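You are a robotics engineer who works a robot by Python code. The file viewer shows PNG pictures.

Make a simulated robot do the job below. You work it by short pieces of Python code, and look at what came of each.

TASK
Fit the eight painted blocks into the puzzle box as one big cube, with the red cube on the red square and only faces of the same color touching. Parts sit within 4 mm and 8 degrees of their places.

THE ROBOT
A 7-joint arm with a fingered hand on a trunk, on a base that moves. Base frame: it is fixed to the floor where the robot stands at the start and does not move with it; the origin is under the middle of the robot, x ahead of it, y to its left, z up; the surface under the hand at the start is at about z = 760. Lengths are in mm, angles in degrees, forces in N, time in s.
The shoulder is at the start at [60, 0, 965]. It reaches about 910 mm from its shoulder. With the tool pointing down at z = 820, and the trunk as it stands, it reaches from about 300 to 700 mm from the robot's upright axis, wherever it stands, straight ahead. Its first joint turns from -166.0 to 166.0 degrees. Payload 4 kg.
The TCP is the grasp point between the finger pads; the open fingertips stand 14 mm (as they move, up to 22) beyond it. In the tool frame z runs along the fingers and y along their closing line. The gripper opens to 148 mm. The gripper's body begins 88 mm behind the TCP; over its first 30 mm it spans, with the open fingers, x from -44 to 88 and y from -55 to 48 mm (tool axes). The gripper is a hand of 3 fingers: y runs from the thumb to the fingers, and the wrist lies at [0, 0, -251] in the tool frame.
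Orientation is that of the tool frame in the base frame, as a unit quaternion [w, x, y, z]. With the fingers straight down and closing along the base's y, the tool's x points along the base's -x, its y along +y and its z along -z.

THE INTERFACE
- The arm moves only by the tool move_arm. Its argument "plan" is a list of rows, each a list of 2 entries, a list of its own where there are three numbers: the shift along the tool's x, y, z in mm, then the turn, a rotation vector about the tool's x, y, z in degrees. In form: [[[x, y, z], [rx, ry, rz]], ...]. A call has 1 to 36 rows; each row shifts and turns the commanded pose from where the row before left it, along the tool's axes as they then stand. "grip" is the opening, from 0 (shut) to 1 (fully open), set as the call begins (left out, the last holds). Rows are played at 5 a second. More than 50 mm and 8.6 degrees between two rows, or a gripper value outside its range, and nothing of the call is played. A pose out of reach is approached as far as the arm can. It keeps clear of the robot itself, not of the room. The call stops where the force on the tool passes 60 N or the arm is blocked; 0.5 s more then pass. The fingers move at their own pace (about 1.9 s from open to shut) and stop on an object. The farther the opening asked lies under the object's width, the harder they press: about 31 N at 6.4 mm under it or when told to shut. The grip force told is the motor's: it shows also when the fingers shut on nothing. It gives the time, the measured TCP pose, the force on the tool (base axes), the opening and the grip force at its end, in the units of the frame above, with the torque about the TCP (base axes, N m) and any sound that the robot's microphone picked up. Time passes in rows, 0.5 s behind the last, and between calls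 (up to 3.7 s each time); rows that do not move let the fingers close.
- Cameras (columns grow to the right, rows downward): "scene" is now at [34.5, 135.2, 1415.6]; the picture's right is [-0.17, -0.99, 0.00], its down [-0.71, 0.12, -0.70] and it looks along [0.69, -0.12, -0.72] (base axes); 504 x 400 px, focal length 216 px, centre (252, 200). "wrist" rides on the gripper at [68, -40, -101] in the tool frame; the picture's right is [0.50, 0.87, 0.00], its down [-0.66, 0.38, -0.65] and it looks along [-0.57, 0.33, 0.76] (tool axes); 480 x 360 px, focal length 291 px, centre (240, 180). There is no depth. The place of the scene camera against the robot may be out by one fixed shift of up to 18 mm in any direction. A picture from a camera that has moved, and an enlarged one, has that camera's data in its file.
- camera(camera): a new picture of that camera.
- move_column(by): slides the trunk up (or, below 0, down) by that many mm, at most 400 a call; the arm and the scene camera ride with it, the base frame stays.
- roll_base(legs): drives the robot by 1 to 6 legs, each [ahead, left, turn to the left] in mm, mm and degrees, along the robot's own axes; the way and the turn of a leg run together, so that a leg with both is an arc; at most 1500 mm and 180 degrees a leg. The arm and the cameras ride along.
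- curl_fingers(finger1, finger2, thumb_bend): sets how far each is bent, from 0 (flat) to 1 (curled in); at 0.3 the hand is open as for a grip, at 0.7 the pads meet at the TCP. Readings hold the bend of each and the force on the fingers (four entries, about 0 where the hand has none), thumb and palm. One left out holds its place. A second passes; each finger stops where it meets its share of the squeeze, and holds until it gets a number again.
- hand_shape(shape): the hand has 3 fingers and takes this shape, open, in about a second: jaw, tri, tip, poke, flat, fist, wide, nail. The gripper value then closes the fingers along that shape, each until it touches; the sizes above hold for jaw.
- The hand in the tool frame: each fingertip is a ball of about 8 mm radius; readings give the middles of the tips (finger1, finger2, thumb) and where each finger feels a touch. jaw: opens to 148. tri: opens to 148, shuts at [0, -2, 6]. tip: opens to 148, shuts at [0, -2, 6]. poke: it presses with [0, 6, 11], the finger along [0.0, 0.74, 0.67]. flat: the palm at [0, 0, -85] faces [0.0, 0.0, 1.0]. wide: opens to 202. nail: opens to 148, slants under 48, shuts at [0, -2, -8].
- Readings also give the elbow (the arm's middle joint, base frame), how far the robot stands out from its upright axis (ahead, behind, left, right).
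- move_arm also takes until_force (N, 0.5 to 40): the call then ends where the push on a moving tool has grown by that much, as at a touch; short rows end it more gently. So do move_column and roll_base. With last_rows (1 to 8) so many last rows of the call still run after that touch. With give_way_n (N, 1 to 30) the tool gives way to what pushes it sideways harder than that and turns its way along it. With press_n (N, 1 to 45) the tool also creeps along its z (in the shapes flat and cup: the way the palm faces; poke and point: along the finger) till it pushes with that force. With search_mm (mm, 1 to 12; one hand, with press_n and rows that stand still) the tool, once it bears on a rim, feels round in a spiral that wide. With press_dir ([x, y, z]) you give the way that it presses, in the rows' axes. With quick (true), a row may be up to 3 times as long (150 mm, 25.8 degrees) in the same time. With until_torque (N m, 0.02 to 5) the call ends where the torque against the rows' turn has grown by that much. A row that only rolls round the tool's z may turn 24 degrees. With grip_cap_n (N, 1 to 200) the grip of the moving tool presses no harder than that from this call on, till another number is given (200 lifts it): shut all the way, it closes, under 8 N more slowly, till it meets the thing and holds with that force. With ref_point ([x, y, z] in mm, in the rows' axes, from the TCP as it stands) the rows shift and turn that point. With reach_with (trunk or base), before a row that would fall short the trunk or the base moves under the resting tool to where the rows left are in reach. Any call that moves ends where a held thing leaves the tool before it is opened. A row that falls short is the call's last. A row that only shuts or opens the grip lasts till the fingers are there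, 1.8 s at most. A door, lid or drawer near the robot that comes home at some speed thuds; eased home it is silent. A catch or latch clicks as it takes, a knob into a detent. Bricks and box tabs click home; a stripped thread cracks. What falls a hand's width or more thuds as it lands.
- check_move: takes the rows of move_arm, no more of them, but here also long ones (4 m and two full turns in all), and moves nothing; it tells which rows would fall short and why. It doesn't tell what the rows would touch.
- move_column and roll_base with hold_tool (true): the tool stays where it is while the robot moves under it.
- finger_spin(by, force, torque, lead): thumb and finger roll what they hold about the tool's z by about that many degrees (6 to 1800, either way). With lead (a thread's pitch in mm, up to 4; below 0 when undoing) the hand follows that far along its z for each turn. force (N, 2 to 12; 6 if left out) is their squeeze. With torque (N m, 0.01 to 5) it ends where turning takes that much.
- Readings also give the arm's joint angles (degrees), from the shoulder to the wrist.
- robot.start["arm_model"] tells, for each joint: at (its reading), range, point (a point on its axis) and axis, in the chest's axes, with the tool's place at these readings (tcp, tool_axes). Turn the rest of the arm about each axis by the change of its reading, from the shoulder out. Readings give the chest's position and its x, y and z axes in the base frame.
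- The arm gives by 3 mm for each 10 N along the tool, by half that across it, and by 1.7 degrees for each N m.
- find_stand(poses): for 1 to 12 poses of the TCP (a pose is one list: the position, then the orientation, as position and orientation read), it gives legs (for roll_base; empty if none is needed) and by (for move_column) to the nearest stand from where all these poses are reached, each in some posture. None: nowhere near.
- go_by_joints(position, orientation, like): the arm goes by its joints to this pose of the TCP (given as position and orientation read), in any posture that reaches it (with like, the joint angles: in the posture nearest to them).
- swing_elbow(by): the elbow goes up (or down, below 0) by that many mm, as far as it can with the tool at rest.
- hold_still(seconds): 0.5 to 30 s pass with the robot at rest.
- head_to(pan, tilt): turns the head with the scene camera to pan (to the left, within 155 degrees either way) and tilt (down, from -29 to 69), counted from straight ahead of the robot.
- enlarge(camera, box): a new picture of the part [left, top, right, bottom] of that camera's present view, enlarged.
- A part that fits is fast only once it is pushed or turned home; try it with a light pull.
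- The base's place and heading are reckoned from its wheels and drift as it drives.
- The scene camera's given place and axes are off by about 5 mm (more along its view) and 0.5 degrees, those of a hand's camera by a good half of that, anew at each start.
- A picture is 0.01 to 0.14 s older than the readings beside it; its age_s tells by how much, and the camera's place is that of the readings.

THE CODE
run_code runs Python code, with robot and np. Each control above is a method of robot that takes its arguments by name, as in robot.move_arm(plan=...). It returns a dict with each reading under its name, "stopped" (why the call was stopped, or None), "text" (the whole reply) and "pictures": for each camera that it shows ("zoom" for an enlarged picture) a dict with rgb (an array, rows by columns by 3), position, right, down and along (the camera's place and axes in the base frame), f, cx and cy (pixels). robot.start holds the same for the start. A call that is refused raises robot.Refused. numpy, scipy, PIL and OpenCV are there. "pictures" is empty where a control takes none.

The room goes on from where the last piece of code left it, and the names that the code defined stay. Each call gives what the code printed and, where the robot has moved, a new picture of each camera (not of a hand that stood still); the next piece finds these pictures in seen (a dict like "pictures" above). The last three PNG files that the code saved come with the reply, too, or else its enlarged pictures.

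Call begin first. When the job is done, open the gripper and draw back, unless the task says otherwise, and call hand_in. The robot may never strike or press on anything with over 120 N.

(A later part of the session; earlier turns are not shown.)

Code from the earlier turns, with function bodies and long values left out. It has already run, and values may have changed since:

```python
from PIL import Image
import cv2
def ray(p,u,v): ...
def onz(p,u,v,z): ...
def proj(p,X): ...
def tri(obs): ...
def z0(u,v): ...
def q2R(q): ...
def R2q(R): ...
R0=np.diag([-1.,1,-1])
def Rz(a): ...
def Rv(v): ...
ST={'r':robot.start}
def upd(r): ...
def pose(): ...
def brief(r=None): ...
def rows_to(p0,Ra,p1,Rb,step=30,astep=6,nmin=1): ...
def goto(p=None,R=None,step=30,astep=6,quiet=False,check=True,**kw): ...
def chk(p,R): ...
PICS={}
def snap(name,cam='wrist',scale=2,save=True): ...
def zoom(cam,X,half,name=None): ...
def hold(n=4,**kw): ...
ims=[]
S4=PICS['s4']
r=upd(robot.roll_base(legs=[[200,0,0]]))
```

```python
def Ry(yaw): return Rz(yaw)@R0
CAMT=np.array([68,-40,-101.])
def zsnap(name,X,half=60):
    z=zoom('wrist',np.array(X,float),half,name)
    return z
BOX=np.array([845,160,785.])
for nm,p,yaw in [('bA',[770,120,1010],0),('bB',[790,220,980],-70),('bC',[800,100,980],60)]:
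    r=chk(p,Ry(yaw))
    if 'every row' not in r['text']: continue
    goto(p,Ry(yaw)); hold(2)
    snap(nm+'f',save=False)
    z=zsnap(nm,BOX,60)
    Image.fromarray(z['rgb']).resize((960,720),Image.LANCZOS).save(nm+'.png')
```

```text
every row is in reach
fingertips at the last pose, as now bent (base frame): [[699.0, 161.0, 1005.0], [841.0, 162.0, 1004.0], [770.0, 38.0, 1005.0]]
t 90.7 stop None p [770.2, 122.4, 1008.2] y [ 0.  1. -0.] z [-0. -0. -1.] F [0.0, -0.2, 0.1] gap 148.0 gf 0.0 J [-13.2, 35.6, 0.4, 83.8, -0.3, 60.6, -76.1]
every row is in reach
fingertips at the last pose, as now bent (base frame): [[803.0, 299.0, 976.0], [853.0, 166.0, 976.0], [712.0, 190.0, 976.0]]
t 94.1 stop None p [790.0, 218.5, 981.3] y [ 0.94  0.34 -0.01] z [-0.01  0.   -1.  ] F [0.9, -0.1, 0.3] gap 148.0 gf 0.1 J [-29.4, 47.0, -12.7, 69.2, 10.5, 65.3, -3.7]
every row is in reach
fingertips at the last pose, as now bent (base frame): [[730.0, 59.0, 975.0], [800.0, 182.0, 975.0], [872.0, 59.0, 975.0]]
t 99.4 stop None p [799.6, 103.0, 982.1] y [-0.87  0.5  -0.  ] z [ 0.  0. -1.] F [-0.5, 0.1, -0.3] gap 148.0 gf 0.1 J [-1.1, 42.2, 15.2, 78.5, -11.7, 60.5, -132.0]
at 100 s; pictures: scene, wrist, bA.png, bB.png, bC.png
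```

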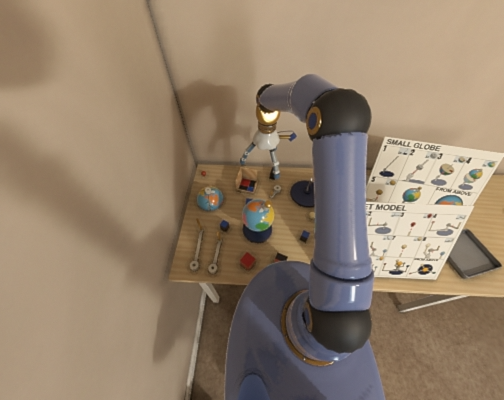

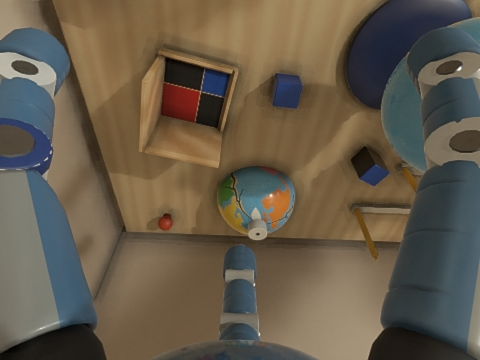

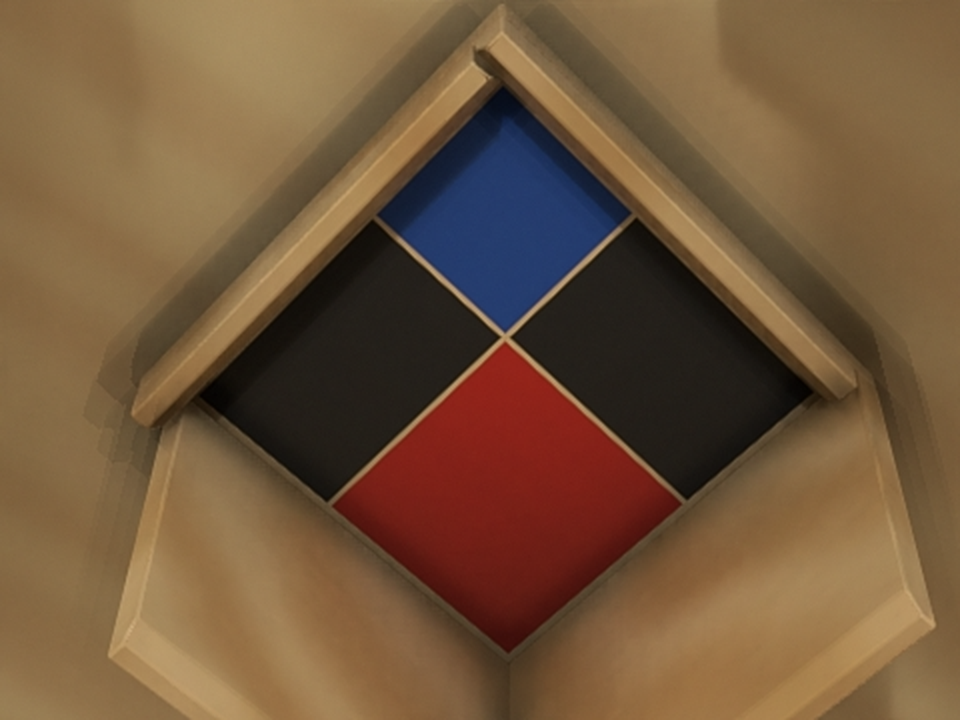

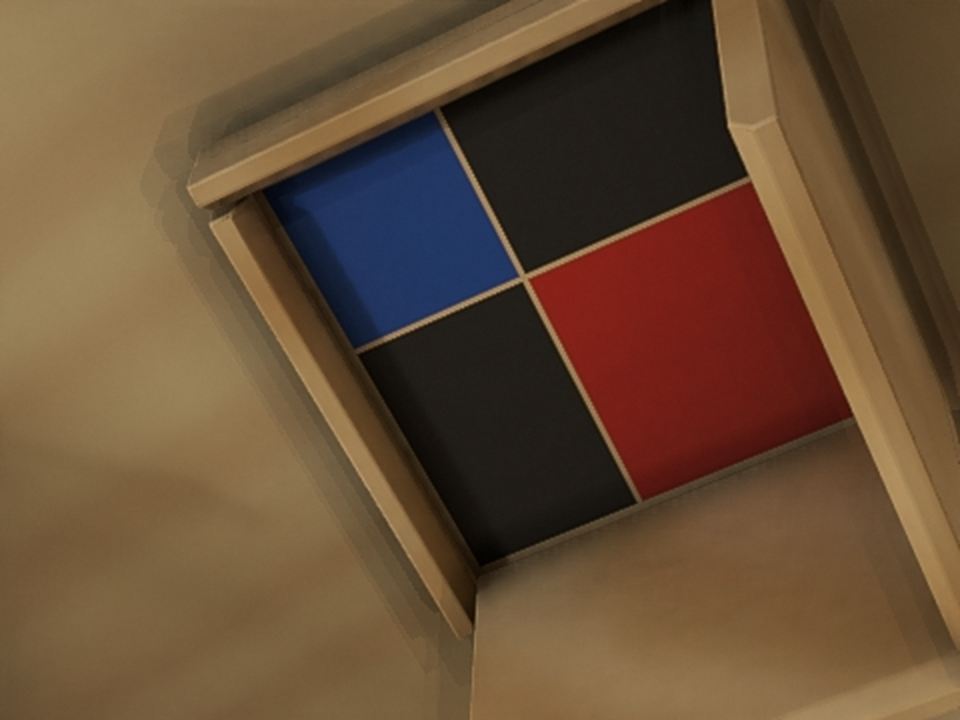

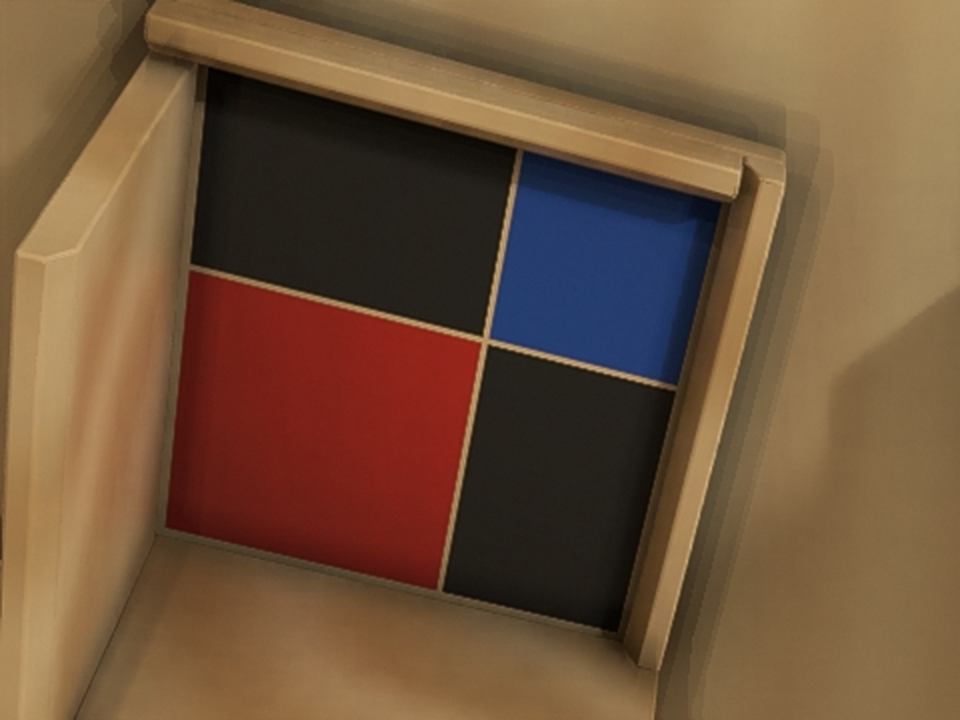

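```python
def T(sc=2,**kw):
    X,res=tri([(PICS[k],v[0]/sc,v[1]/sc) for k,v in kw.items()]); return X,res
pts=dict(cross=dict(bA=(505,337),bB=(524,277),bC=(486,341)),
 wx=dict(bA=(330,503),bB=(640,503),bC=(189,268)),
 wy=dict(bA=(686,503),bC=(441,592)),
 corner=dict(bA=(509,660),bC=(157,533)),
 wxtop=dict(bA=(110,657),bC=(18,252)),
 wxch=dict(bA=(135,620),bC=(78,252)),
 wytop=dict(bA=(935,625),bB=(778,120)),
 wych=dict(bA=(907,590),bB=(730,125)),
 rimo=dict(bA=(491,38),bB=(188,188),bC=(785,183)),
 rimi=dict(bA=(473,63),bB=(211,222),bC=(740,170)),
 )
for n,d in pts.items(): print(n,*T(**d))
zf=T(**pts['cross'])[0][2]
for n,(k,u,v) in dict(rimX=('bC',676,387),rimY=('bB',357,351),e1=('bB',480,570),e2=('bC',620,635),blue=('bC',720,203)).items():
    print(n,onz(PICS[k],u/2,v/2,zf))
```

```text
cross [847.   166.25 764.89] [array([ 0.4, -3.2]), array([0.6, 1.4]), array([-1.5,  1.8])]
wx [887.74 155.54 765.1 ] [array([-0.5, -2.3]), array([0.7, 0.8]), array([-0.7,  1.7])]
wy [857.35 206.55 766.52] [array([-0.8, -2.6]), array([-1.6,  2.4])]
corner [899.85 197.07 765.31] [array([-0.6, -1.9]), array([-1.2,  1.9])]
wxtop [887.04 125.01 835.66] [array([-1.1, -2.9]), array([-2. ,  3.3])]
wxch [881.19 125.92 833.37] [array([-1.1, -2.9]), array([-2. ,  3.3])]
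wytop [825.18 222.64 835.92] [array([ 1. , -1.5]), array([1.1, 2. ])]
wych [823.76 217.54 832.53] [array([ 1.5, -2.3]), array([1.7, 2.9])]
rimo [804.37 140.56 771.7 ] [array([ 3.8, -5.7]), array([0.4, 3.5]), array([-3.9,  1.2])]
rimi [809.9  139.53 770.75] [array([ 0.2, -4.2]), array([0.8, 1.5]), array([-1.9,  2.4])]
rimX [819.39 172.62 764.89]
rimY [839.5  139.35 764.89]
e1 [880.66 127.9  764.89]
e2 [829.6  214.14 764.89]
blue [812.4  145.58 764.89]
at 100 s; pictures: none, as the robot has not moved
```

```python
p=PICS['bCf']
print(onz(p,125,232,760),onz(p,58,10,760),onz(p,400,243,760), onz(p,125,243,760))
CROSS=np.array([847,166.3,765.])
def tiltR(yaw,tx=0,ty=0):  # lean given as rotation about base x,y
    return Rv([tx,ty,0])@Ry(yaw)
views=[([820,130,920],Ry(60)),([810,150,900],Ry(20)),([800,170,930],Ry(-20)),([830,190,910],Ry(-60)),([850,200,920],Ry(-100)),([860,190,940],Ry(-140)),
       ([800,120,1000],Ry(-100)),([780,60,1000],Ry(-20)),([810,140,940],tiltR(-20,0,-20)),([830,130,930],tiltR(30,20,0)),([790,160,1000],tiltR(0,-10,15)),([840,130,950],Ry(90))]
CAL=['bA','bB','bC']
for i,(p,R) in enumerate(views):
    p0,Ra=pose()
    r=robot.check_move(plan=rows_to(p0,Ra,np.array(p,float),R,60,15))
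    if 'every row' not in r['text']: print(i,r['text']); continue
    goto(p,R,quiet=True); r=hold(3); brief()
    f=snap('c%df'%i,save=False)
    print('  cross at',proj(f,CROSS))
    zsnap('c%d'%i,CROSS,70); CAL.append('c%d'%i)
ims=[PICS[k]['rgb'] for k in CAL[3:]]
while len(ims)%4: ims.append(ims[0]*0)
Image.fromarray(np.vstack([np.hstack(ims[i:i+4]) for i in range(0,len(ims),4)])).save('cal.png')
```

```text
[1002.45  426.06  760.  ] [980.52  84.41 760.  ] [512.38 452.21 760.  ] [1010.54  457.48  760.  ]
t 101.9 stop None p [820.2, 131.8, 917.9] y [-0.87  0.5   0.  ] z [ 0.  0. -1.] F [-0.2, 0.3, 0.9] gap 148.0 gf 0.0 J [-5.8, 51.8, 12.4, 72.1, -11.7, 57.2, -130.1]
  cross at [[212.69  94.14]]
t 104.4 stop None p [809.4, 144.6, 900.4] y [-0.34  0.94 -0.  ] z [-0. -0. -1.] F [-0.2, 0.3, -1.3] gap 148.0 gf 0.1 J [-12.5, 51.9, 3.9, 74.2, -4.0, 54.2, -92.6]
  cross at [[225.22 106.62]]
t 107.0 stop None p [800.7, 170.3, 928.2] y [ 0.34  0.94 -0.  ] z [ 0. -0. -1.] F [0.5, -0.6, 0.4] gap 148.0 gf 0.0 J [-20.2, 48.7, -4.4, 75.0, 3.8, 56.3, -54.8]
  cross at [[226.85  96.74]]
t 109.7 stop None p [829.1, 190.2, 913.5] y [0.86 0.5  0.  ] z [ 0.  0. -1.] F [-0.2, -0.3, -0.3] gap 148.0 gf 0.1 J [-25.7, 56.9, -14.4, 63.0, 13.9, 61.5, -19.0]
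  cross at [[225.5   86.97]]
t 112.2 stop None p [849.5, 201.7, 918.1] y [ 0.98 -0.17 -0.01] z [-0.01 -0.   -1.  ] F [1.2, 0.3, -0.1] gap 148.0 gf 0.1 J [-27.7, 62.8, -21.4, 51.9, 20.5, 68.5, 19.7]
  cross at [[224.52  89.48]]
t 114.7 stop None p [860.0, 189.0, 939.9] y [ 0.64 -0.77  0.  ] z [ 0. -0. -1.] F [0.1, -0.2, -0.5] gap 148.0 gf 0.0 J [-28.3, 63.3, -27.9, 48.5, 25.9, 72.6, 56.9]
  cross at [[232.69  73.57]]
t 117.3 stop None p [799.8, 121.6, 999.9] y [ 0.98 -0.17  0.  ] z [ 0.  0. -1.] F [0.2, 0.1, 0.2] gap 148.0 gf 0.0 J [-26.9, 43.0, -23.7, 75.8, 17.7, 64.7, 11.2]
  cross at [[298.31  -1.54]]
t 121.2 stop None p [780.6, 57.7, 1000.1] y [0.35 0.94 0.  ] z [ 0.  0. -1.] F [0.8, -0.1, 0.8] gap 148.0 gf 0.0 J [-10.1, 35.9, -5.6, 85.0, 3.7, 58.9, -65.8]
  cross at [[317.81 100.17]]
t 123.2 stop None p [810.0, 138.2, 940.0] y [0.32 0.94 0.11] z [ 0.34 -0.   -0.94] F [0.5, 0.5, -0.2] gap 148.0 gf 0.1 J [-23.0, 37.5, -8.7, 98.1, -0.8, 25.7, -52.6]
  cross at [[275.88  21.09]]
t 126.3 stop None p [829.8, 131.2, 930.0] y [-0.5   0.81  0.29] z [ 0.01  0.34 -0.94] F [0.4, -0.5, -0.1] gap 148.0 gf 0.0 J [9.4, 53.0, 24.1, 73.8, 1.3, 53.5, -115.7]
  cross at [[208.31  29.92]]
t 129.2 stop None p [789.0, 160.3, 1000.9] y [-0.02  0.98 -0.17] z [-0.25 -0.17 -0.95] F [-0.6, 0.3, 0.4] gap 148.0 gf 0.1 J [-16.9, 58.1, 5.3, 45.8, -8.8, 93.7, -68.9]
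  cross at [[224.18 138.71]]
t 133.6 stop None p [841.4, 128.9, 947.7] y [-1.  0.  0.] z [-0. -0. -1.] F [-0.2, 0.7, -0.1] gap 148.0 gf 0.1 J [0.0, 55.2, 24.9, 63.0, -22.1, 66.6, -155.7]
  cross at [[216.84  74.56]]
at 134 s; pictures: scene, wrist, cal.png
```

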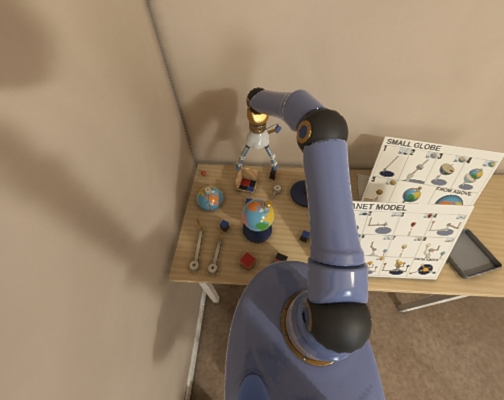

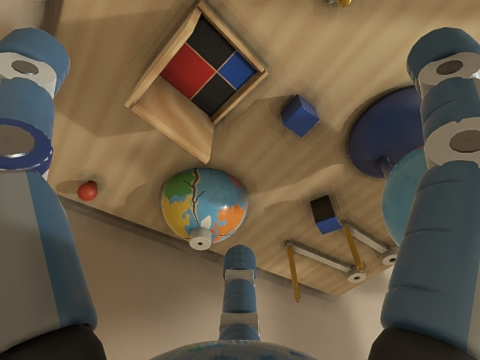

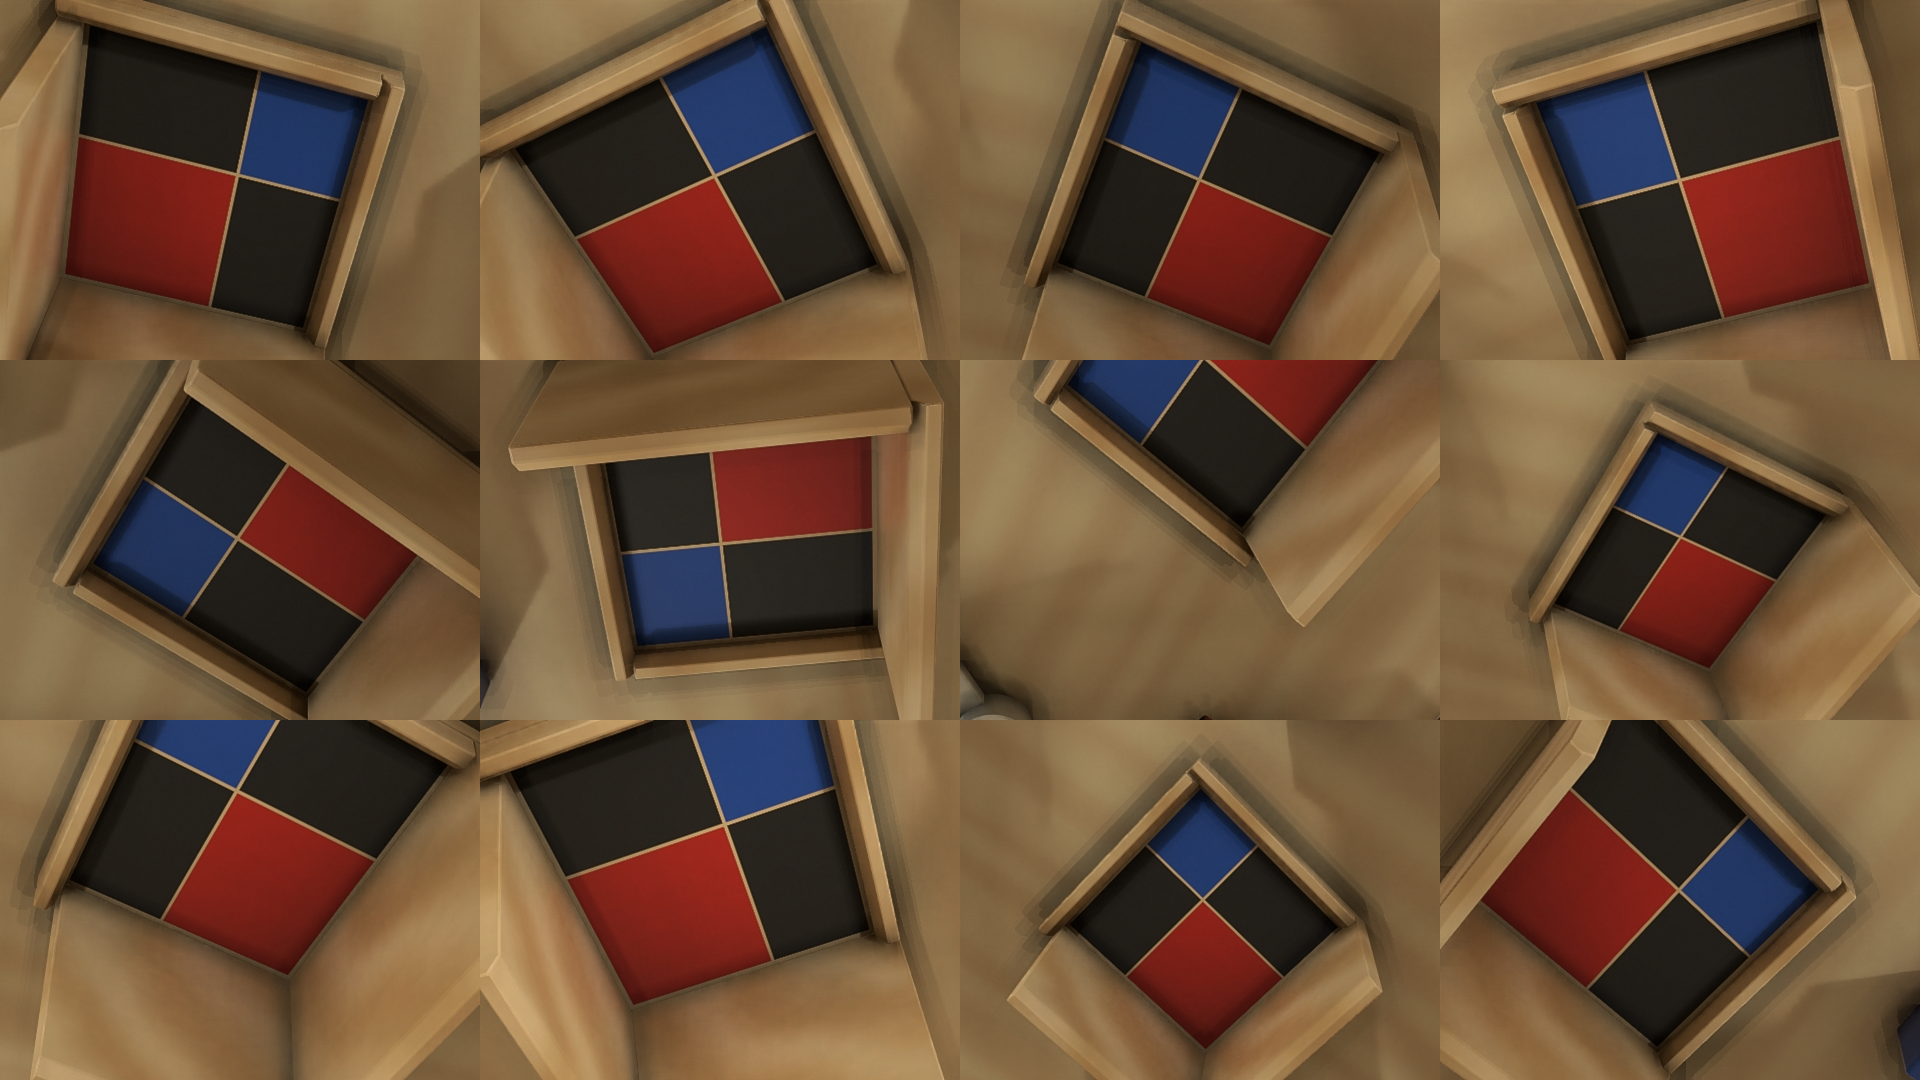

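```python
from scipy.ndimage import map_coordinates, gaussian_filter
from scipy.optimize import least_squares
HE=np.zeros(6)
def corr(p,he=None):
    he=HE if he is None else he
    Rc=np.stack([p['right'],p['down'],p['along']],1)
    U,_,Vt=np.linalg.svd(Rc); Rc=U@Vt
    R2=Rc@Rv(he[3:])
    q=dict(p); q['position']=np.array(p['position'])+Rc@he[:3]; q['right'],q['down'],q['along']=R2.T
    return q
def samples(p,P0,P1,n=12,search=8,mode='ridge',sig=0.8,minstr=0):
    img=p['rgb'].astype(float)
    a,b=proj(p,np.array([P0,P1])); L=np.linalg.norm(b-a)
    if L<4: return np.zeros((0,2)),np.zeros(0)
    t=(b-a)/L; nn=np.array([-t[1],t[0]])
    out=[];st=[]
    s=np.arange(-search,search+.01,0.25); w=np.linspace(-1,1,7)*max(1.5,L/n/2)
    H,W=img.shape[:2]
    for f in (np.arange(n)+.5)/n:
        c=a+(b-a)*f
        g=c[None,None]+s[:,None,None]*nn+w[None,:,None]*t-0.5
        if g[...,0].min()<0 or g[...,1].min()<0 or g[...,0].max()>W-1 or g[...,1].max()>H-1: continue
        pr=np.stack([map_coordinates(img[...,k],[g[...,1],g[...,0]],order=1).mean(1) for k in range(3)],-1)
        if mode=='ridge':
            v=gaussian_filter(pr[:,1],sig*4); v=v-np.median(v)
        else:
            v=np.linalg.norm(gaussian_filter(pr,(sig*4,0),order=(1,0)),axis=1)*4
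        i=np.argmax(v[2:-2])+2
        if v[i]<minstr or i in (2,len(v)-3): continue
        d=(v[i-1]-v[i+1])/(2*(v[i-1]-2*v[i]+v[i+1])+1e-9)
        out.append(c+nn*(s[i]+0.25*d)); st.append(v[i])
    return np.array(out).reshape(-1,2),np.array(st)
def linedist(p,P0,P1,pts):
    a,b=proj(p,np.array([P0,P1])); t=(b-a)/np.linalg.norm(b-a)
    return (pts-a)@np.array([-t[1],t[0]])
def crosslines(c):
    R=Rz(c[3]); o=c[:3]
    return [(o+R@np.array(a,float),o+R@np.array(b,float)) for a,b in [((-30,0,0),(-3,0,0)),((3,0,0),(22,0,0)),((0,-30,0),(0,-3,0)),((0,3,0),(0,22,0))]]
c=np.array([847,166.3,765,165.5])
for it in range(3):
    obs=[]
    for k in CAL:
        p=corr(PICS[k])
        for j,(A,B) in enumerate(crosslines(c)):
            pts_,st=samples(p,A,B,6,10 if it==0 else 5,'ridge',minstr=35)
            if len(pts_): obs.append((k,j,pts_))
    def res(x):
        Ls=crosslines(x[:4]); P={k:corr(PICS[k],x[4:]) for k in CAL}
        return np.concatenate([linedist(P[k],*Ls[j],q)/PICS[k]['f']*1000 for k,j,q in obs]+[x[4:7]/3*.5,x[7:]/0.3*.5])
    s=least_squares(res,np.r_[c,HE],loss='soft_l1',f_scale=1.0); c=s.x[:4]; HE=s.x[4:]
    print(c,HE,np.sqrt(np.mean(s.fun**2)))
Ls=crosslines(c)
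for k in CAL:
    print(k,[(j,len(q),round(float(np.mean(linedist(corr(PICS[k]),*Ls[j],q))/PICS[k]['f']*280),2)) for kk,j,q in obs if kk==k])
```

```text
[847.1  165.71 768.22 165.04] [ 2.15  4.81 -0.57  0.49 -0.49  0.05] 2.1383648128353334
[847.12 165.76 766.65 165.16] [ 2.59  3.79  0.    0.46 -0.53 -0.08] 1.615749222122536
[847.12 165.76 766.58 165.16] [ 2.61  3.75  0.05  0.46 -0.53 -0.09] 1.5812142298392495
bA [(0, 6, 0.29), (1, 6, 0.33), (2, 6, -0.82), (3, 6, -0.91)]
bB [(0, 6, -0.2), (1, 6, -0.2), (2, 6, 0.59), (3, 6, 0.61)]
bC [(0, 6, 0.05), (1, 6, 0.02), (2, 6, -0.1), (3, 6, -0.05)]
c0 [(0, 6, 0.33), (1, 6, 0.28), (2, 6, -0.11), (3, 6, -0.07)]
c1 [(0, 6, -0.37), (1, 6, -0.33), (2, 6, -0.92), (3, 6, -0.97)]
c2 [(0, 6, 0.42), (1, 6, 0.56), (2, 6, -0.08), (3, 6, -0.07)]
c3 [(0, 6, -0.06), (1, 6, -0.1), (2, 6, -0.14), (3, 6, -0.17)]
c4 [(0, 6, 0.1), (1, 6, 0.03), (2, 4, 0.18), (3, 6, 0.18)]
c5 [(2, 4, -0.03), (3, 6, 0.02)]
c6 [(0, 5, -0.0), (3, 6, -0.68)]
c7 [(0, 6, -0.39), (1, 6, -0.38), (2, 6, 0.37), (3, 6, 0.38)]
c8 [(0, 6, -0.07), (1, 4, 0.07), (2, 6, 0.01), (3, 6, 0.04)]
c9 [(2, 6, 0.81), (3, 6, 0.91)]
c10 [(0, 6, 0.4), (1, 6, 0.45), (2, 6, 0.2), (3, 6, 0.22)]
c11 [(0, 6, -0.95), (1, 6, -0.95)]
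at 134 s; pictures: none, as the robot has not moved
```

```python
P_,R_=pose(); p=robot.camera(camera='wrist'); print(p['text']); p=p['pictures']['wrist']
print(R_.T@(p['position']-P_),R_.T@p['right'],R_.T@p['down'],R_.T@p['along'])
np.set_printoptions(precision=4)
print(R_.T@p['right'],R_.T@p['down'],R_.T@p['along'],ST['r']['orientation'])
np.set_printoptions(precision=2)
print(ST['r']['fingertips'])
def overlay(p,segs=(),pts=(),circ=(),scale=2,name=None):
    im=cv2.resize(p['rgb'],None,fx=scale,fy=scale,interpolation=cv2.INTER_CUBIC).copy()
    for s_ in segs:
        a,b=proj(p,np.array(s_[:2]))*scale-0.5
        col=s_[2] if len(s_)>2 else (0,255,0)
        if np.abs(np.r_[a,b]).max()<1e4: cv2.line(im,tuple(np.round(a*16).astype(int)),tuple(np.round(b*16).astype(int)),col,1,cv2.LINE_AA,4)
    for q in pts: cv2.circle(im,tuple(np.round((np.array(q)*scale-0.5)*16).astype(int)),24,(255,255,0),-1,cv2.LINE_AA,4)
    for X,rad,col in circ:
        d=X-p['position']; D=np.linalg.norm(d); n=d/D; e1=np.cross(n,[0.1,0.2,1]); e1/=np.linalg.norm(e1); e2=np.cross(n,e1)
        cc=X-n*rad**2/D; rr=rad*np.sqrt(1-(rad/D)**2)
        q=proj(p,np.array([cc+rr*(np.cos(t)*e1+np.sin(t)*e2) for t in np.linspace(0,2*np.pi,40)]))*scale-0.5
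        cv2.polylines(im,[np.round(q*16).astype(np.int32)],True,col,1,cv2.LINE_AA,4)
    if name: Image.fromarray(im).save(name+'.png')
    return im
ims=[]
for g in (1,0.25):
    hold(8,grip=g); P_,R_=pose(); p=snap('t',save=False)
    tips=[P_+R_@np.array(t) for t in ST['r']['fingertips']]
    ims.append(np.hstack([overlay(p,circ=[(t,8,(255,0,0)) for t in tips]),overlay(corr(p),circ=[(t,8,(0,255,0)) for t in tips])]))
Image.fromarray(np.vstack(ims)).save('t.png')
```

```text
taken
[  67.64  -41.37 -101.98] [ 0.5   0.87 -0.  ] [-0.66  0.38 -0.65] [-0.57  0.33  0.76]
[ 0.4997  0.8662 -0.0017] [-0.6561  0.3772 -0.6537] [-0.5657  0.3278  0.7567] [-0.002, -0.707, 0.707, 0.001]
[[71.1, 40.6, 5.9], [-71.2, 40.4, 5.2], [0.4, -83.2, 5.8]]
at 139 s; pictures: scene, wrist, t.png
```

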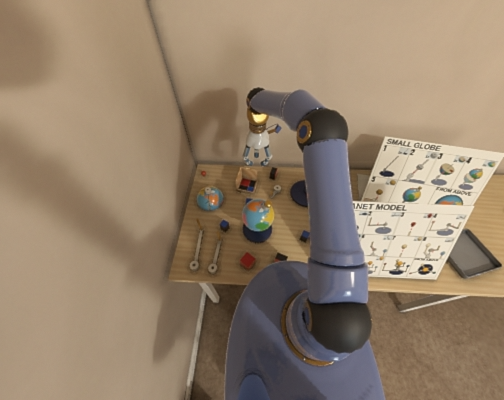

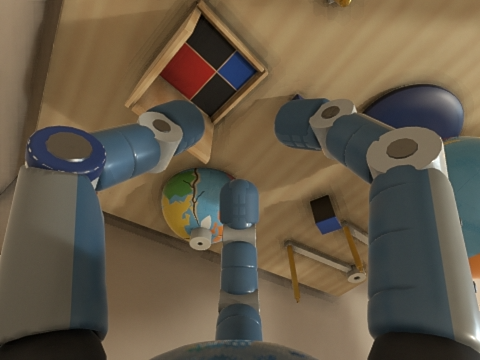

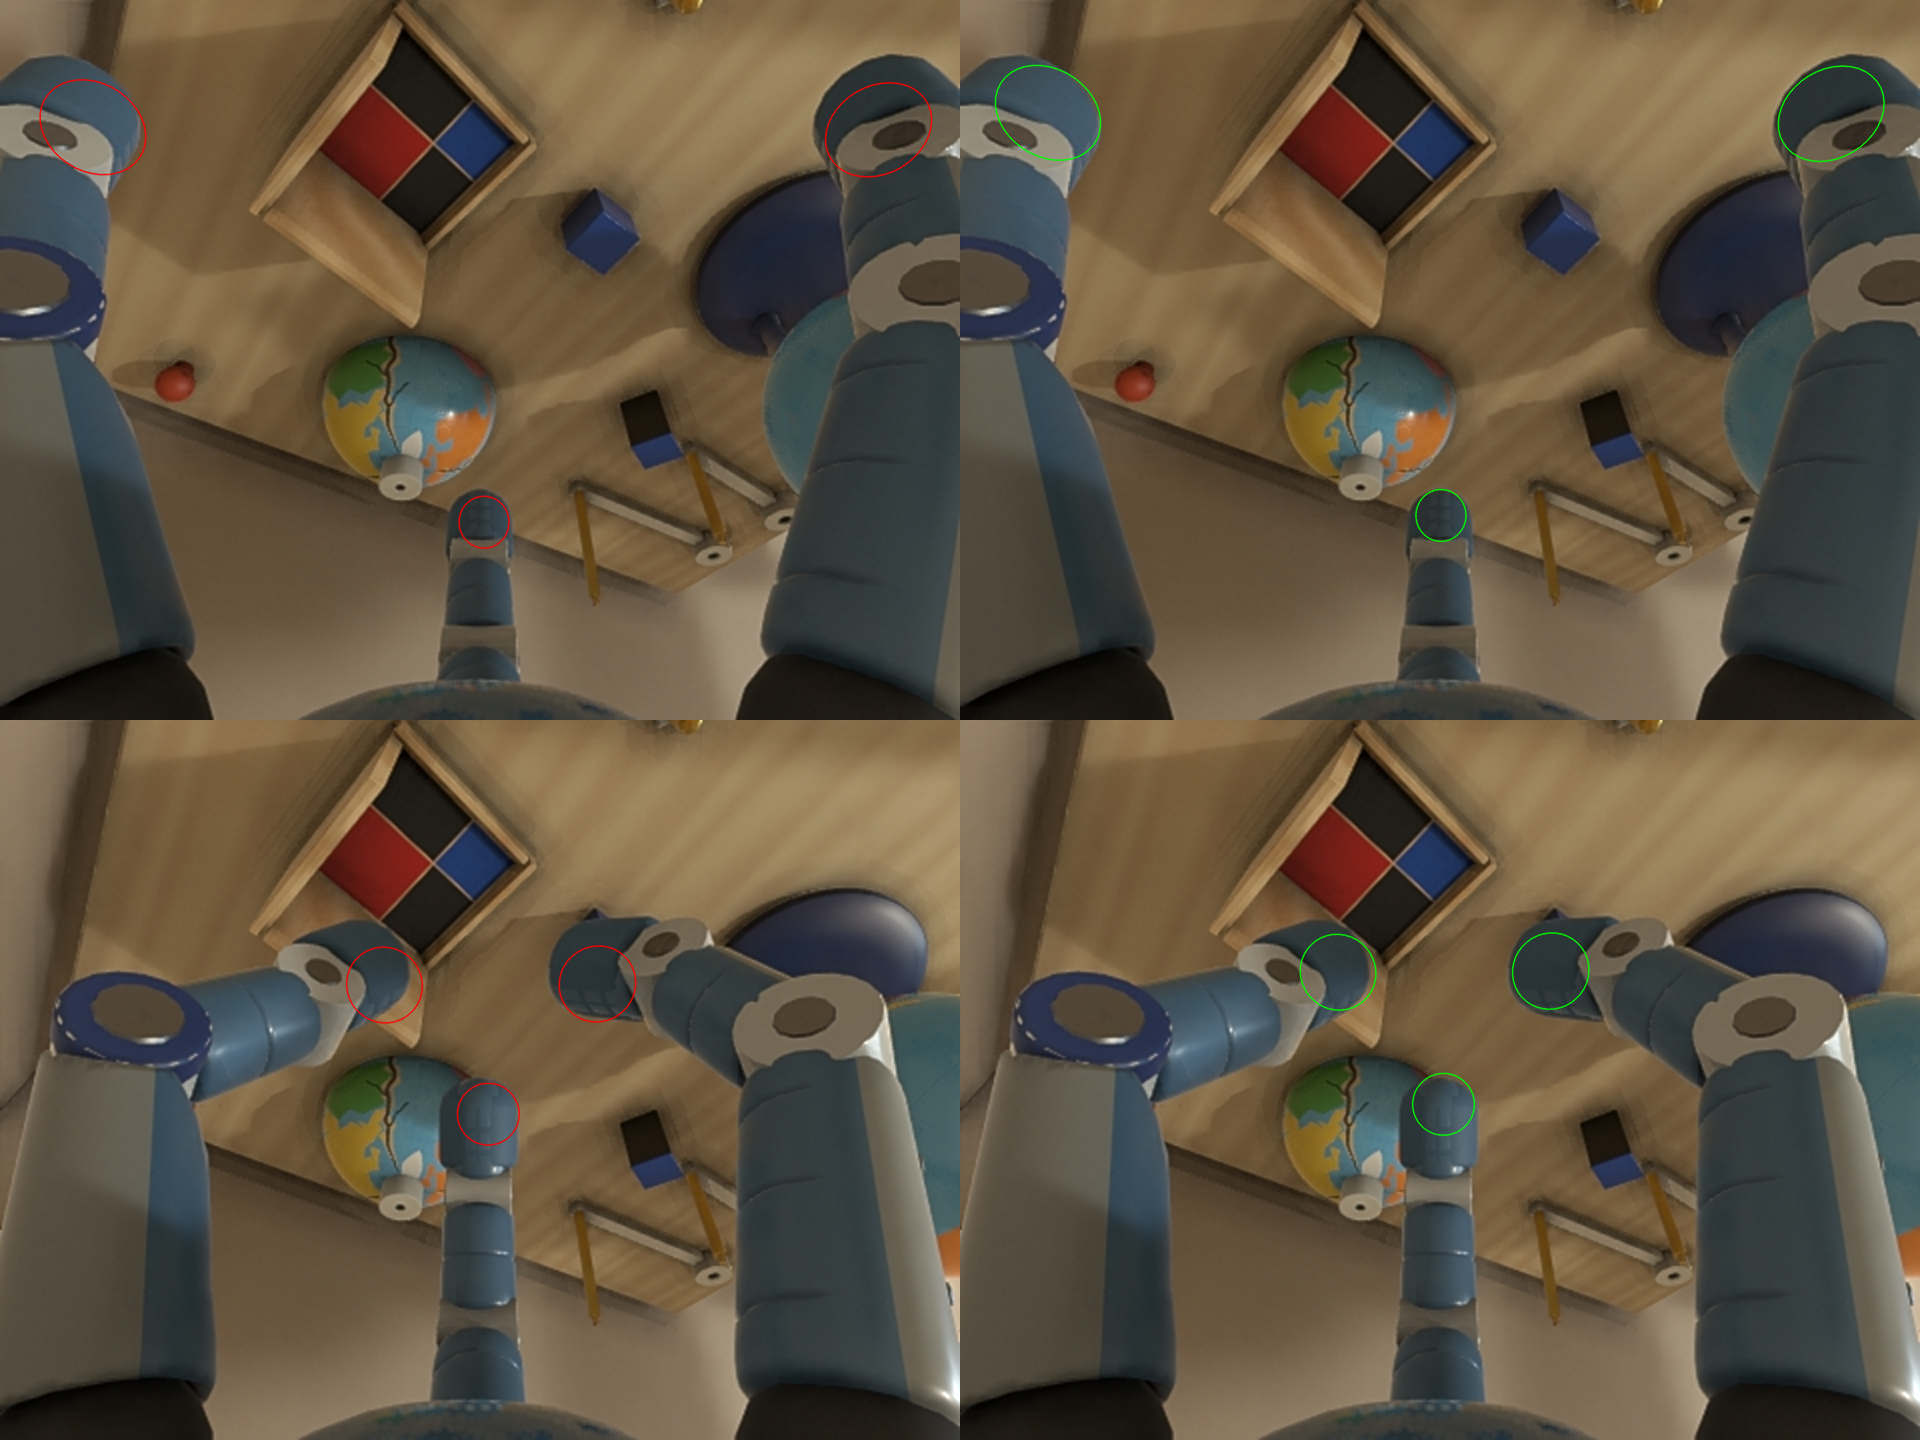

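```python
def still(s=0.5): return upd(robot.hold_still(seconds=s))
ms=[]
for p_,yaw in [([830,130,950],60),([820,130,950],30),([820,140,950],0),([820,150,950],-20)]:
    goto(p_,Ry(yaw),quiet=True); still(1.5); P_,R_=pose(); p=robot.camera(camera='wrist')['pictures']['wrist']
    ms.append(np.r_[R_.T@(p['position']-P_),R_.T@p['right'],R_.T@p['down'],R_.T@p['along']]); print(np.array2string(ms[-1],precision=4))
ms=np.mean(ms,0)
MP=ms[:3]; MR=ms[3:].reshape(3,3).T; U,_,Vt=np.linalg.svd(MR); MR=U@Vt
def toolpose(p):  # tool pose that belongs to a raw wrist picture
    Rc=np.stack([p['right'],p['down'],p['along']],1); U,_,Vt=np.linalg.svd(Rc); R=U@Vt@MR.T
    return p['position']-R@MP,R
hold(8,grip=1.0); still(1)
z=robot.enlarge(camera='wrist',box=[160,235,320,355])['pictures']['zoom']; print(z['f'],z['cx'],z['cy'])
Image.fromarray(np.hstack([z['rgb'],z['rgb'][:,::-1]])).resize((1920,720)).save('t.png')
```

```text
[  67.8971  -39.2929 -102.7935    0.5008    0.8656   -0.0012   -0.6546    0.3779   -0.6548   -0.5663    0.3287    0.7559]
[  68.4271  -38.3855 -102.0026    0.5002    0.866     0.0007   -0.6559    0.3794   -0.6525   -0.5652    0.326     0.7577]
[  68.9483  -38.3337 -102.3849    0.4995    0.8662   -0.0005   -0.6553    0.3777   -0.6541   -0.5665    0.3272    0.7564]
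[  65.99    -38.391  -102.1765    0.4982    0.867     0.0015   -0.6562    0.3783   -0.653    -0.5667    0.3243    0.7574]
872.9 240.0 -165.0
at 155 s; pictures: scene, wrist, t.png
```

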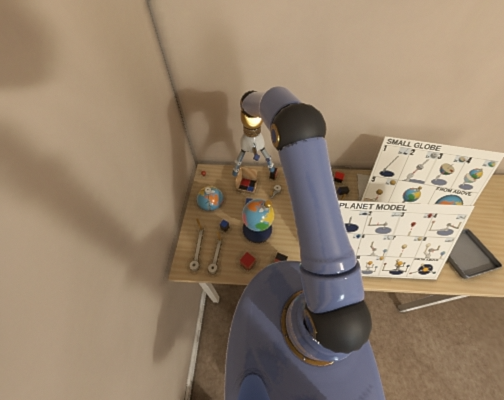

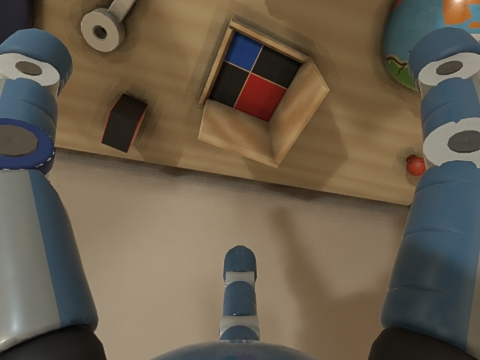

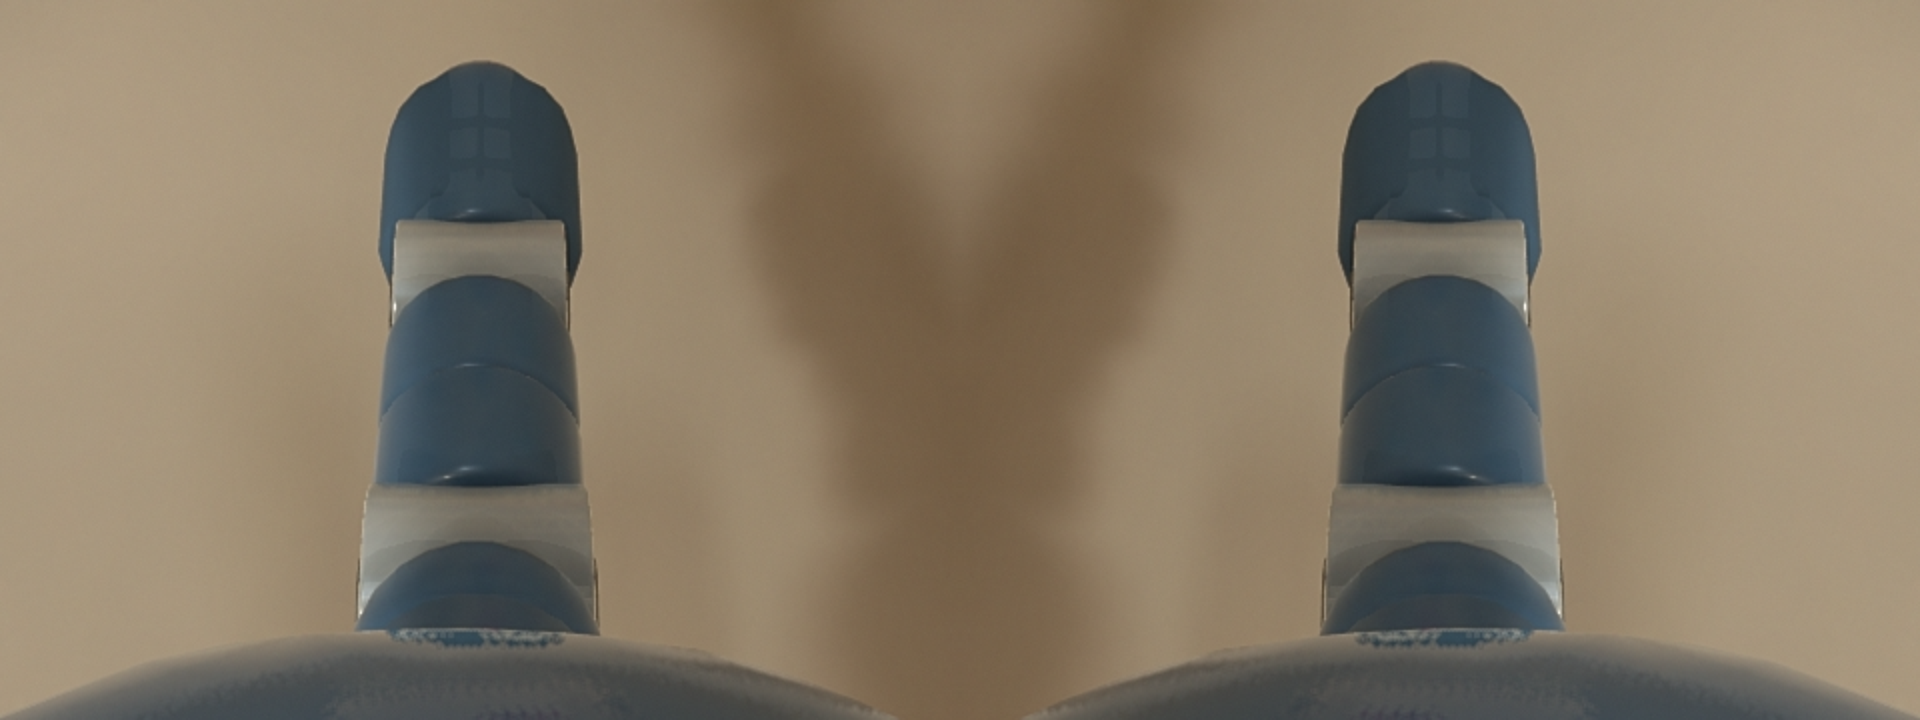

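```python
MP=np.array([68.3,-39.5,-101.5])
nr=np.array([.5,.8660254,0]); al=np.array([-.5662,.3269,.7567]); al/=np.linalg.norm(al); MR=np.stack([nr,np.cross(al,nr),al],1)
def toolcam(p,he=None):  # same picture, camera given in the tool frame
    q=dict(p); q['position']=MP; q['right'],q['down'],q['along']=MR.T
    return corr(q,he)
pf=PICS['t']
def redlines(c,A): 
    R=Rz(c[3]); o=c[:3]
    return [(o+R@np.array(a,float),o+R@np.array(b,float)) for a,b in [((-A,-35,0),(-A,-5,0)),((-35,-A,0),(-5,-A,0))]]
obs2=[]
for k in CAL:
    if k in ('c4','c5','c6','bB','c3','c11'): continue
    for j,(A,B) in enumerate(redlines(c,41.7)):
        q,st=samples(corr(PICS[k]),A,B,6,7,'edge',minstr=8)
        if len(q): obs2.append((k,j,q))
def res(x):
    Ls=crosslines(x[:4]); he=x[4:10]; L2=redlines(x[:4],x[10]); nz=x[11:].reshape(-1,6)
    P={k:corr(corr(PICS[k],nz[i]),he) for i,k in enumerate(CAL)}
    tc=toolcam(pf,he)
    f=(proj(tc,np.array([[-70,40.4,-5],[-62,35.8,-45]]))[:,0]-[240.17,239.67])/0.3
    return np.concatenate([linedist(P[k],*Ls[j],q)/0.5 for k,j,q in obs]+[linedist(P[k],*L2[j],q)/0.7 for k,j,q in obs2]+[he[:3]/3,he[3:]/0.3,f,(nz[:,:3]/0.5).ravel(),(nz[:,3:]/0.07).ravel()])
s=least_squares(res,np.r_[c,HE,41.7,np.zeros(6*len(CAL))],loss='soft_l1',f_scale=2.0)
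c=s.x[:4]; HE=s.x[4:10]; print(c,HE,s.x[10],np.sqrt(np.mean(s.fun**2)))
print(np.sqrt(np.diag(np.linalg.inv(s.jac.T@s.jac)))[:11])
NZ={k:s.x[11:].reshape(-1,6)[i] for i,k in enumerate(CAL)}
print(np.array(list(NZ.values())).std(0))
def CP(k): return corr(corr(PICS[k],NZ[k])) if k in NZ else corr(PICS[k])
def tobox(X): return Rz(c[3]).T@(X-c[:3])
def T(sc=2,**kw):
    return tri([(CP(k),v[0]/sc,v[1]/sc) for k,v in kw.items()])
for n,d in pts.items():
    X,r_=T(**d); print(n,tobox(X),r_)
for n,(k,u,v) in dict(rimX=('bC',676,387),rimY=('bB',357,351),e1=('bB',480,570),e2=('bC',620,635)).items():
    print(n,tobox(onz(CP(k),u/2,v/2,c[2])))
```

```text
[847.05 165.67 767.42 165.2 ] [ 0.77  2.28 -0.25  0.15 -0.23 -0.01] 41.995794957741936 0.23880172573379402
[0.23 0.23 1.4  0.16 0.46 0.97 0.99 0.1  0.13 0.11 0.17]
[0.35 0.29 0.19 0.03 0.03 0.02]
cross [ 0.05 -0.02 -0.11] [array([ 0.3, -0. ]), array([-0. ,  0.2]), array([-0.1, -0.2])]
wx [-41.91  -0.01   0.09] [array([-0.3,  0.8]), array([ 0.1, -0.3]), array([ 0.8, -0.4])]
wy [  0.21 -42.01   0.24] [array([-0.1, -0.3]), array([-0.2,  0.3])]
corner [-43.22 -43.5   -0.73] [array([0.1, 0.5]), array([ 0.3, -0.5])]
wxtop [-48.78  29.29  70.17] [array([-0.2, -0.5]), array([-0.4,  0.6])]
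wxch [-42.92  29.89  67.84] [array([-0.2, -0.6]), array([-0.4,  0.6])]
wytop [ 35.15 -48.89  70.06] [array([-0.4,  0.6]), array([-0.5, -0.8])]
wych [ 35.24 -43.59  66.69] [array([ 0.1, -0.1]), array([0.1, 0.2])]
rimo [34.65 35.5   6.81] [array([ 3.6, -2.1]), array([-0.3,  2.2]), array([-2.4, -0.8])]
rimi [29.06 35.1   5.87] [array([ 0. , -0.7]), array([0.1, 0.2]), array([-0.4,  0.5])]
rimX [27.98  0.23  0.  ]
rimY [ 0.08 27.8   0.  ]
e1 [-42.43  28.41   0.  ]
e2 [ 28.6 -42.3   0. ]
at 155 s; pictures: none, as the robot has not moved
```

```python
SG=np.array([[i,j,k] for i in (-1,1) for j in (-1,1) for k in (-1,1)],float)
EDG=[(i,j) for i in range(8) for j in range(i+1,8) if np.sum(SG[i]!=SG[j])==1]
def verts(cn,R,d): return cn+(SG*np.array(d)/2)@R.T
def visedges(p,cn,R,d,marg=0.05):
    o=R.T@(p['position']-cn); out=[]
    for e,(i,j) in enumerate(EDG):
        ax=[k for k in range(3) if SG[i][k]==SG[j][k]]
        f=[(o[k]*SG[i][k]-d[k]/2)/np.linalg.norm(o) for k in ax]
        if max(f)>marg: out.append((e,min(f)<0))
    return out
def cubsegs(p,cn,R,d,col=(0,255,0)):
    V=verts(cn,R,d); return [(V[EDG[e][0]],V[EDG[e][1]],col) for e,_ in visedges(p,cn,R,d)]
def fitcub(pics,model,x0,prior=None,searches=(14,7,4),minstr=2.5,mask=None,bev=0.25,verbose=True,n=8):
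    # model(x)->(centre,R,dims); pics: corrected pictures
    x=np.array(x0,float)
    for sr in searches:
        cn,R,d=model(x); V=verts(cn,R,d); ob=[]
        for pi,p in enumerate(pics):
            for e,sil in visedges(p,cn,R,d):
                A,B=V[EDG[e][0]],V[EDG[e][1]]
                q,st=samples(p,A+(B-A)*.1,B+(A-B)*.1,n,sr,'edge',minstr=minstr)
                if mask is not None and len(q):
                    m=mask(pi,q,A,B); q=q[m]; st=st[m]
                if len(q): ob.append((pi,e,sil,q,np.clip(st/10,.3,1)))
        def res(x):
            cn,R,d=model(x); V=verts(cn,R,np.array(d)-2*bev)
            r=[linedist(pics[pi],V[EDG[e][0]],V[EDG[e][1]],q)*np.linalg.norm(cn-pics[pi]['position'])/pics[pi]['f']*w*(1 if sil else .6) for pi,e,sil,q,w in ob]
            if prior is not None: r.append((x-np.array(x0))/np.array(prior)*0.3)
            return np.concatenate(r)
        s=least_squares(res,x,loss='cauchy',f_scale=0.3 if sr<8 else 0.8); x=s.x
    if verbose: print('fit',x,'n',len(s.fun),'med',np.median(np.abs(s.fun)).round(2),'inl',(np.abs(s.fun)<.4).mean().round(2))
    ims=[overlay(p,cubsegs(p,*model(x)),np.vstack([q for pi,e,sil,q,w in ob if pi==i]+[np.zeros((0,2))]),scale=2) for i,p in enumerate(pics)]
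    return x,ims
def show(ims,name='t',cols=2,w=None):
    ims=[cv2.resize(i,(ims[0].shape[1],ims[0].shape[0])) for i in ims]
    cols=min(cols,len(ims))
    while len(ims)%cols: ims.append(ims[0]*0)
    im=np.vstack([np.hstack(ims[i:i+cols]) for i in range(0,len(ims),cols)])
    if w: im=cv2.resize(im,(w,int(im.shape[0]*w/im.shape[1])),interpolation=cv2.INTER_AREA)
    Image.fromarray(im).save(name+'.png')
zsnap('rb2a',[908,46,780],50)
goto([850,60,950],Ry(20)); still(1); zsnap('rb2b',[908,46,780],50)
goto([860,60,950],Ry(-90)); still(1); zsnap('rb2c',[908,46,780],50);snap('rb2cf',save=False)
show([cv2.resize(PICS[k]['rgb'],None,fx=2,fy=2) for k in ['rb2a','rb2b','rb2c','rb2cf']])
```

```text
t 156.8 stop None p [850.8, 59.8, 950.0] y [-0.34  0.94 -0.  ] z [-0.   -0.01 -1.  ] F [-0.7, -0.7, 0.6] gap 148.0 gf 0.0 J [-0.8, 52.7, 9.5, 63.8, -8.6, 64.4, -99.8]
t 161.9 stop None p [859.3, 59.2, 951.4] y [ 1.   -0.    0.01] z [ 0.01  0.   -1.  ] F [-0.4, 0.2, 0.2] gap 148.0 gf 0.1 J [-12.4, 54.3, -13.8, 61.3, 12.4, 65.3, -0.7]
at 163 s; pictures: scene, wrist, t.png
```

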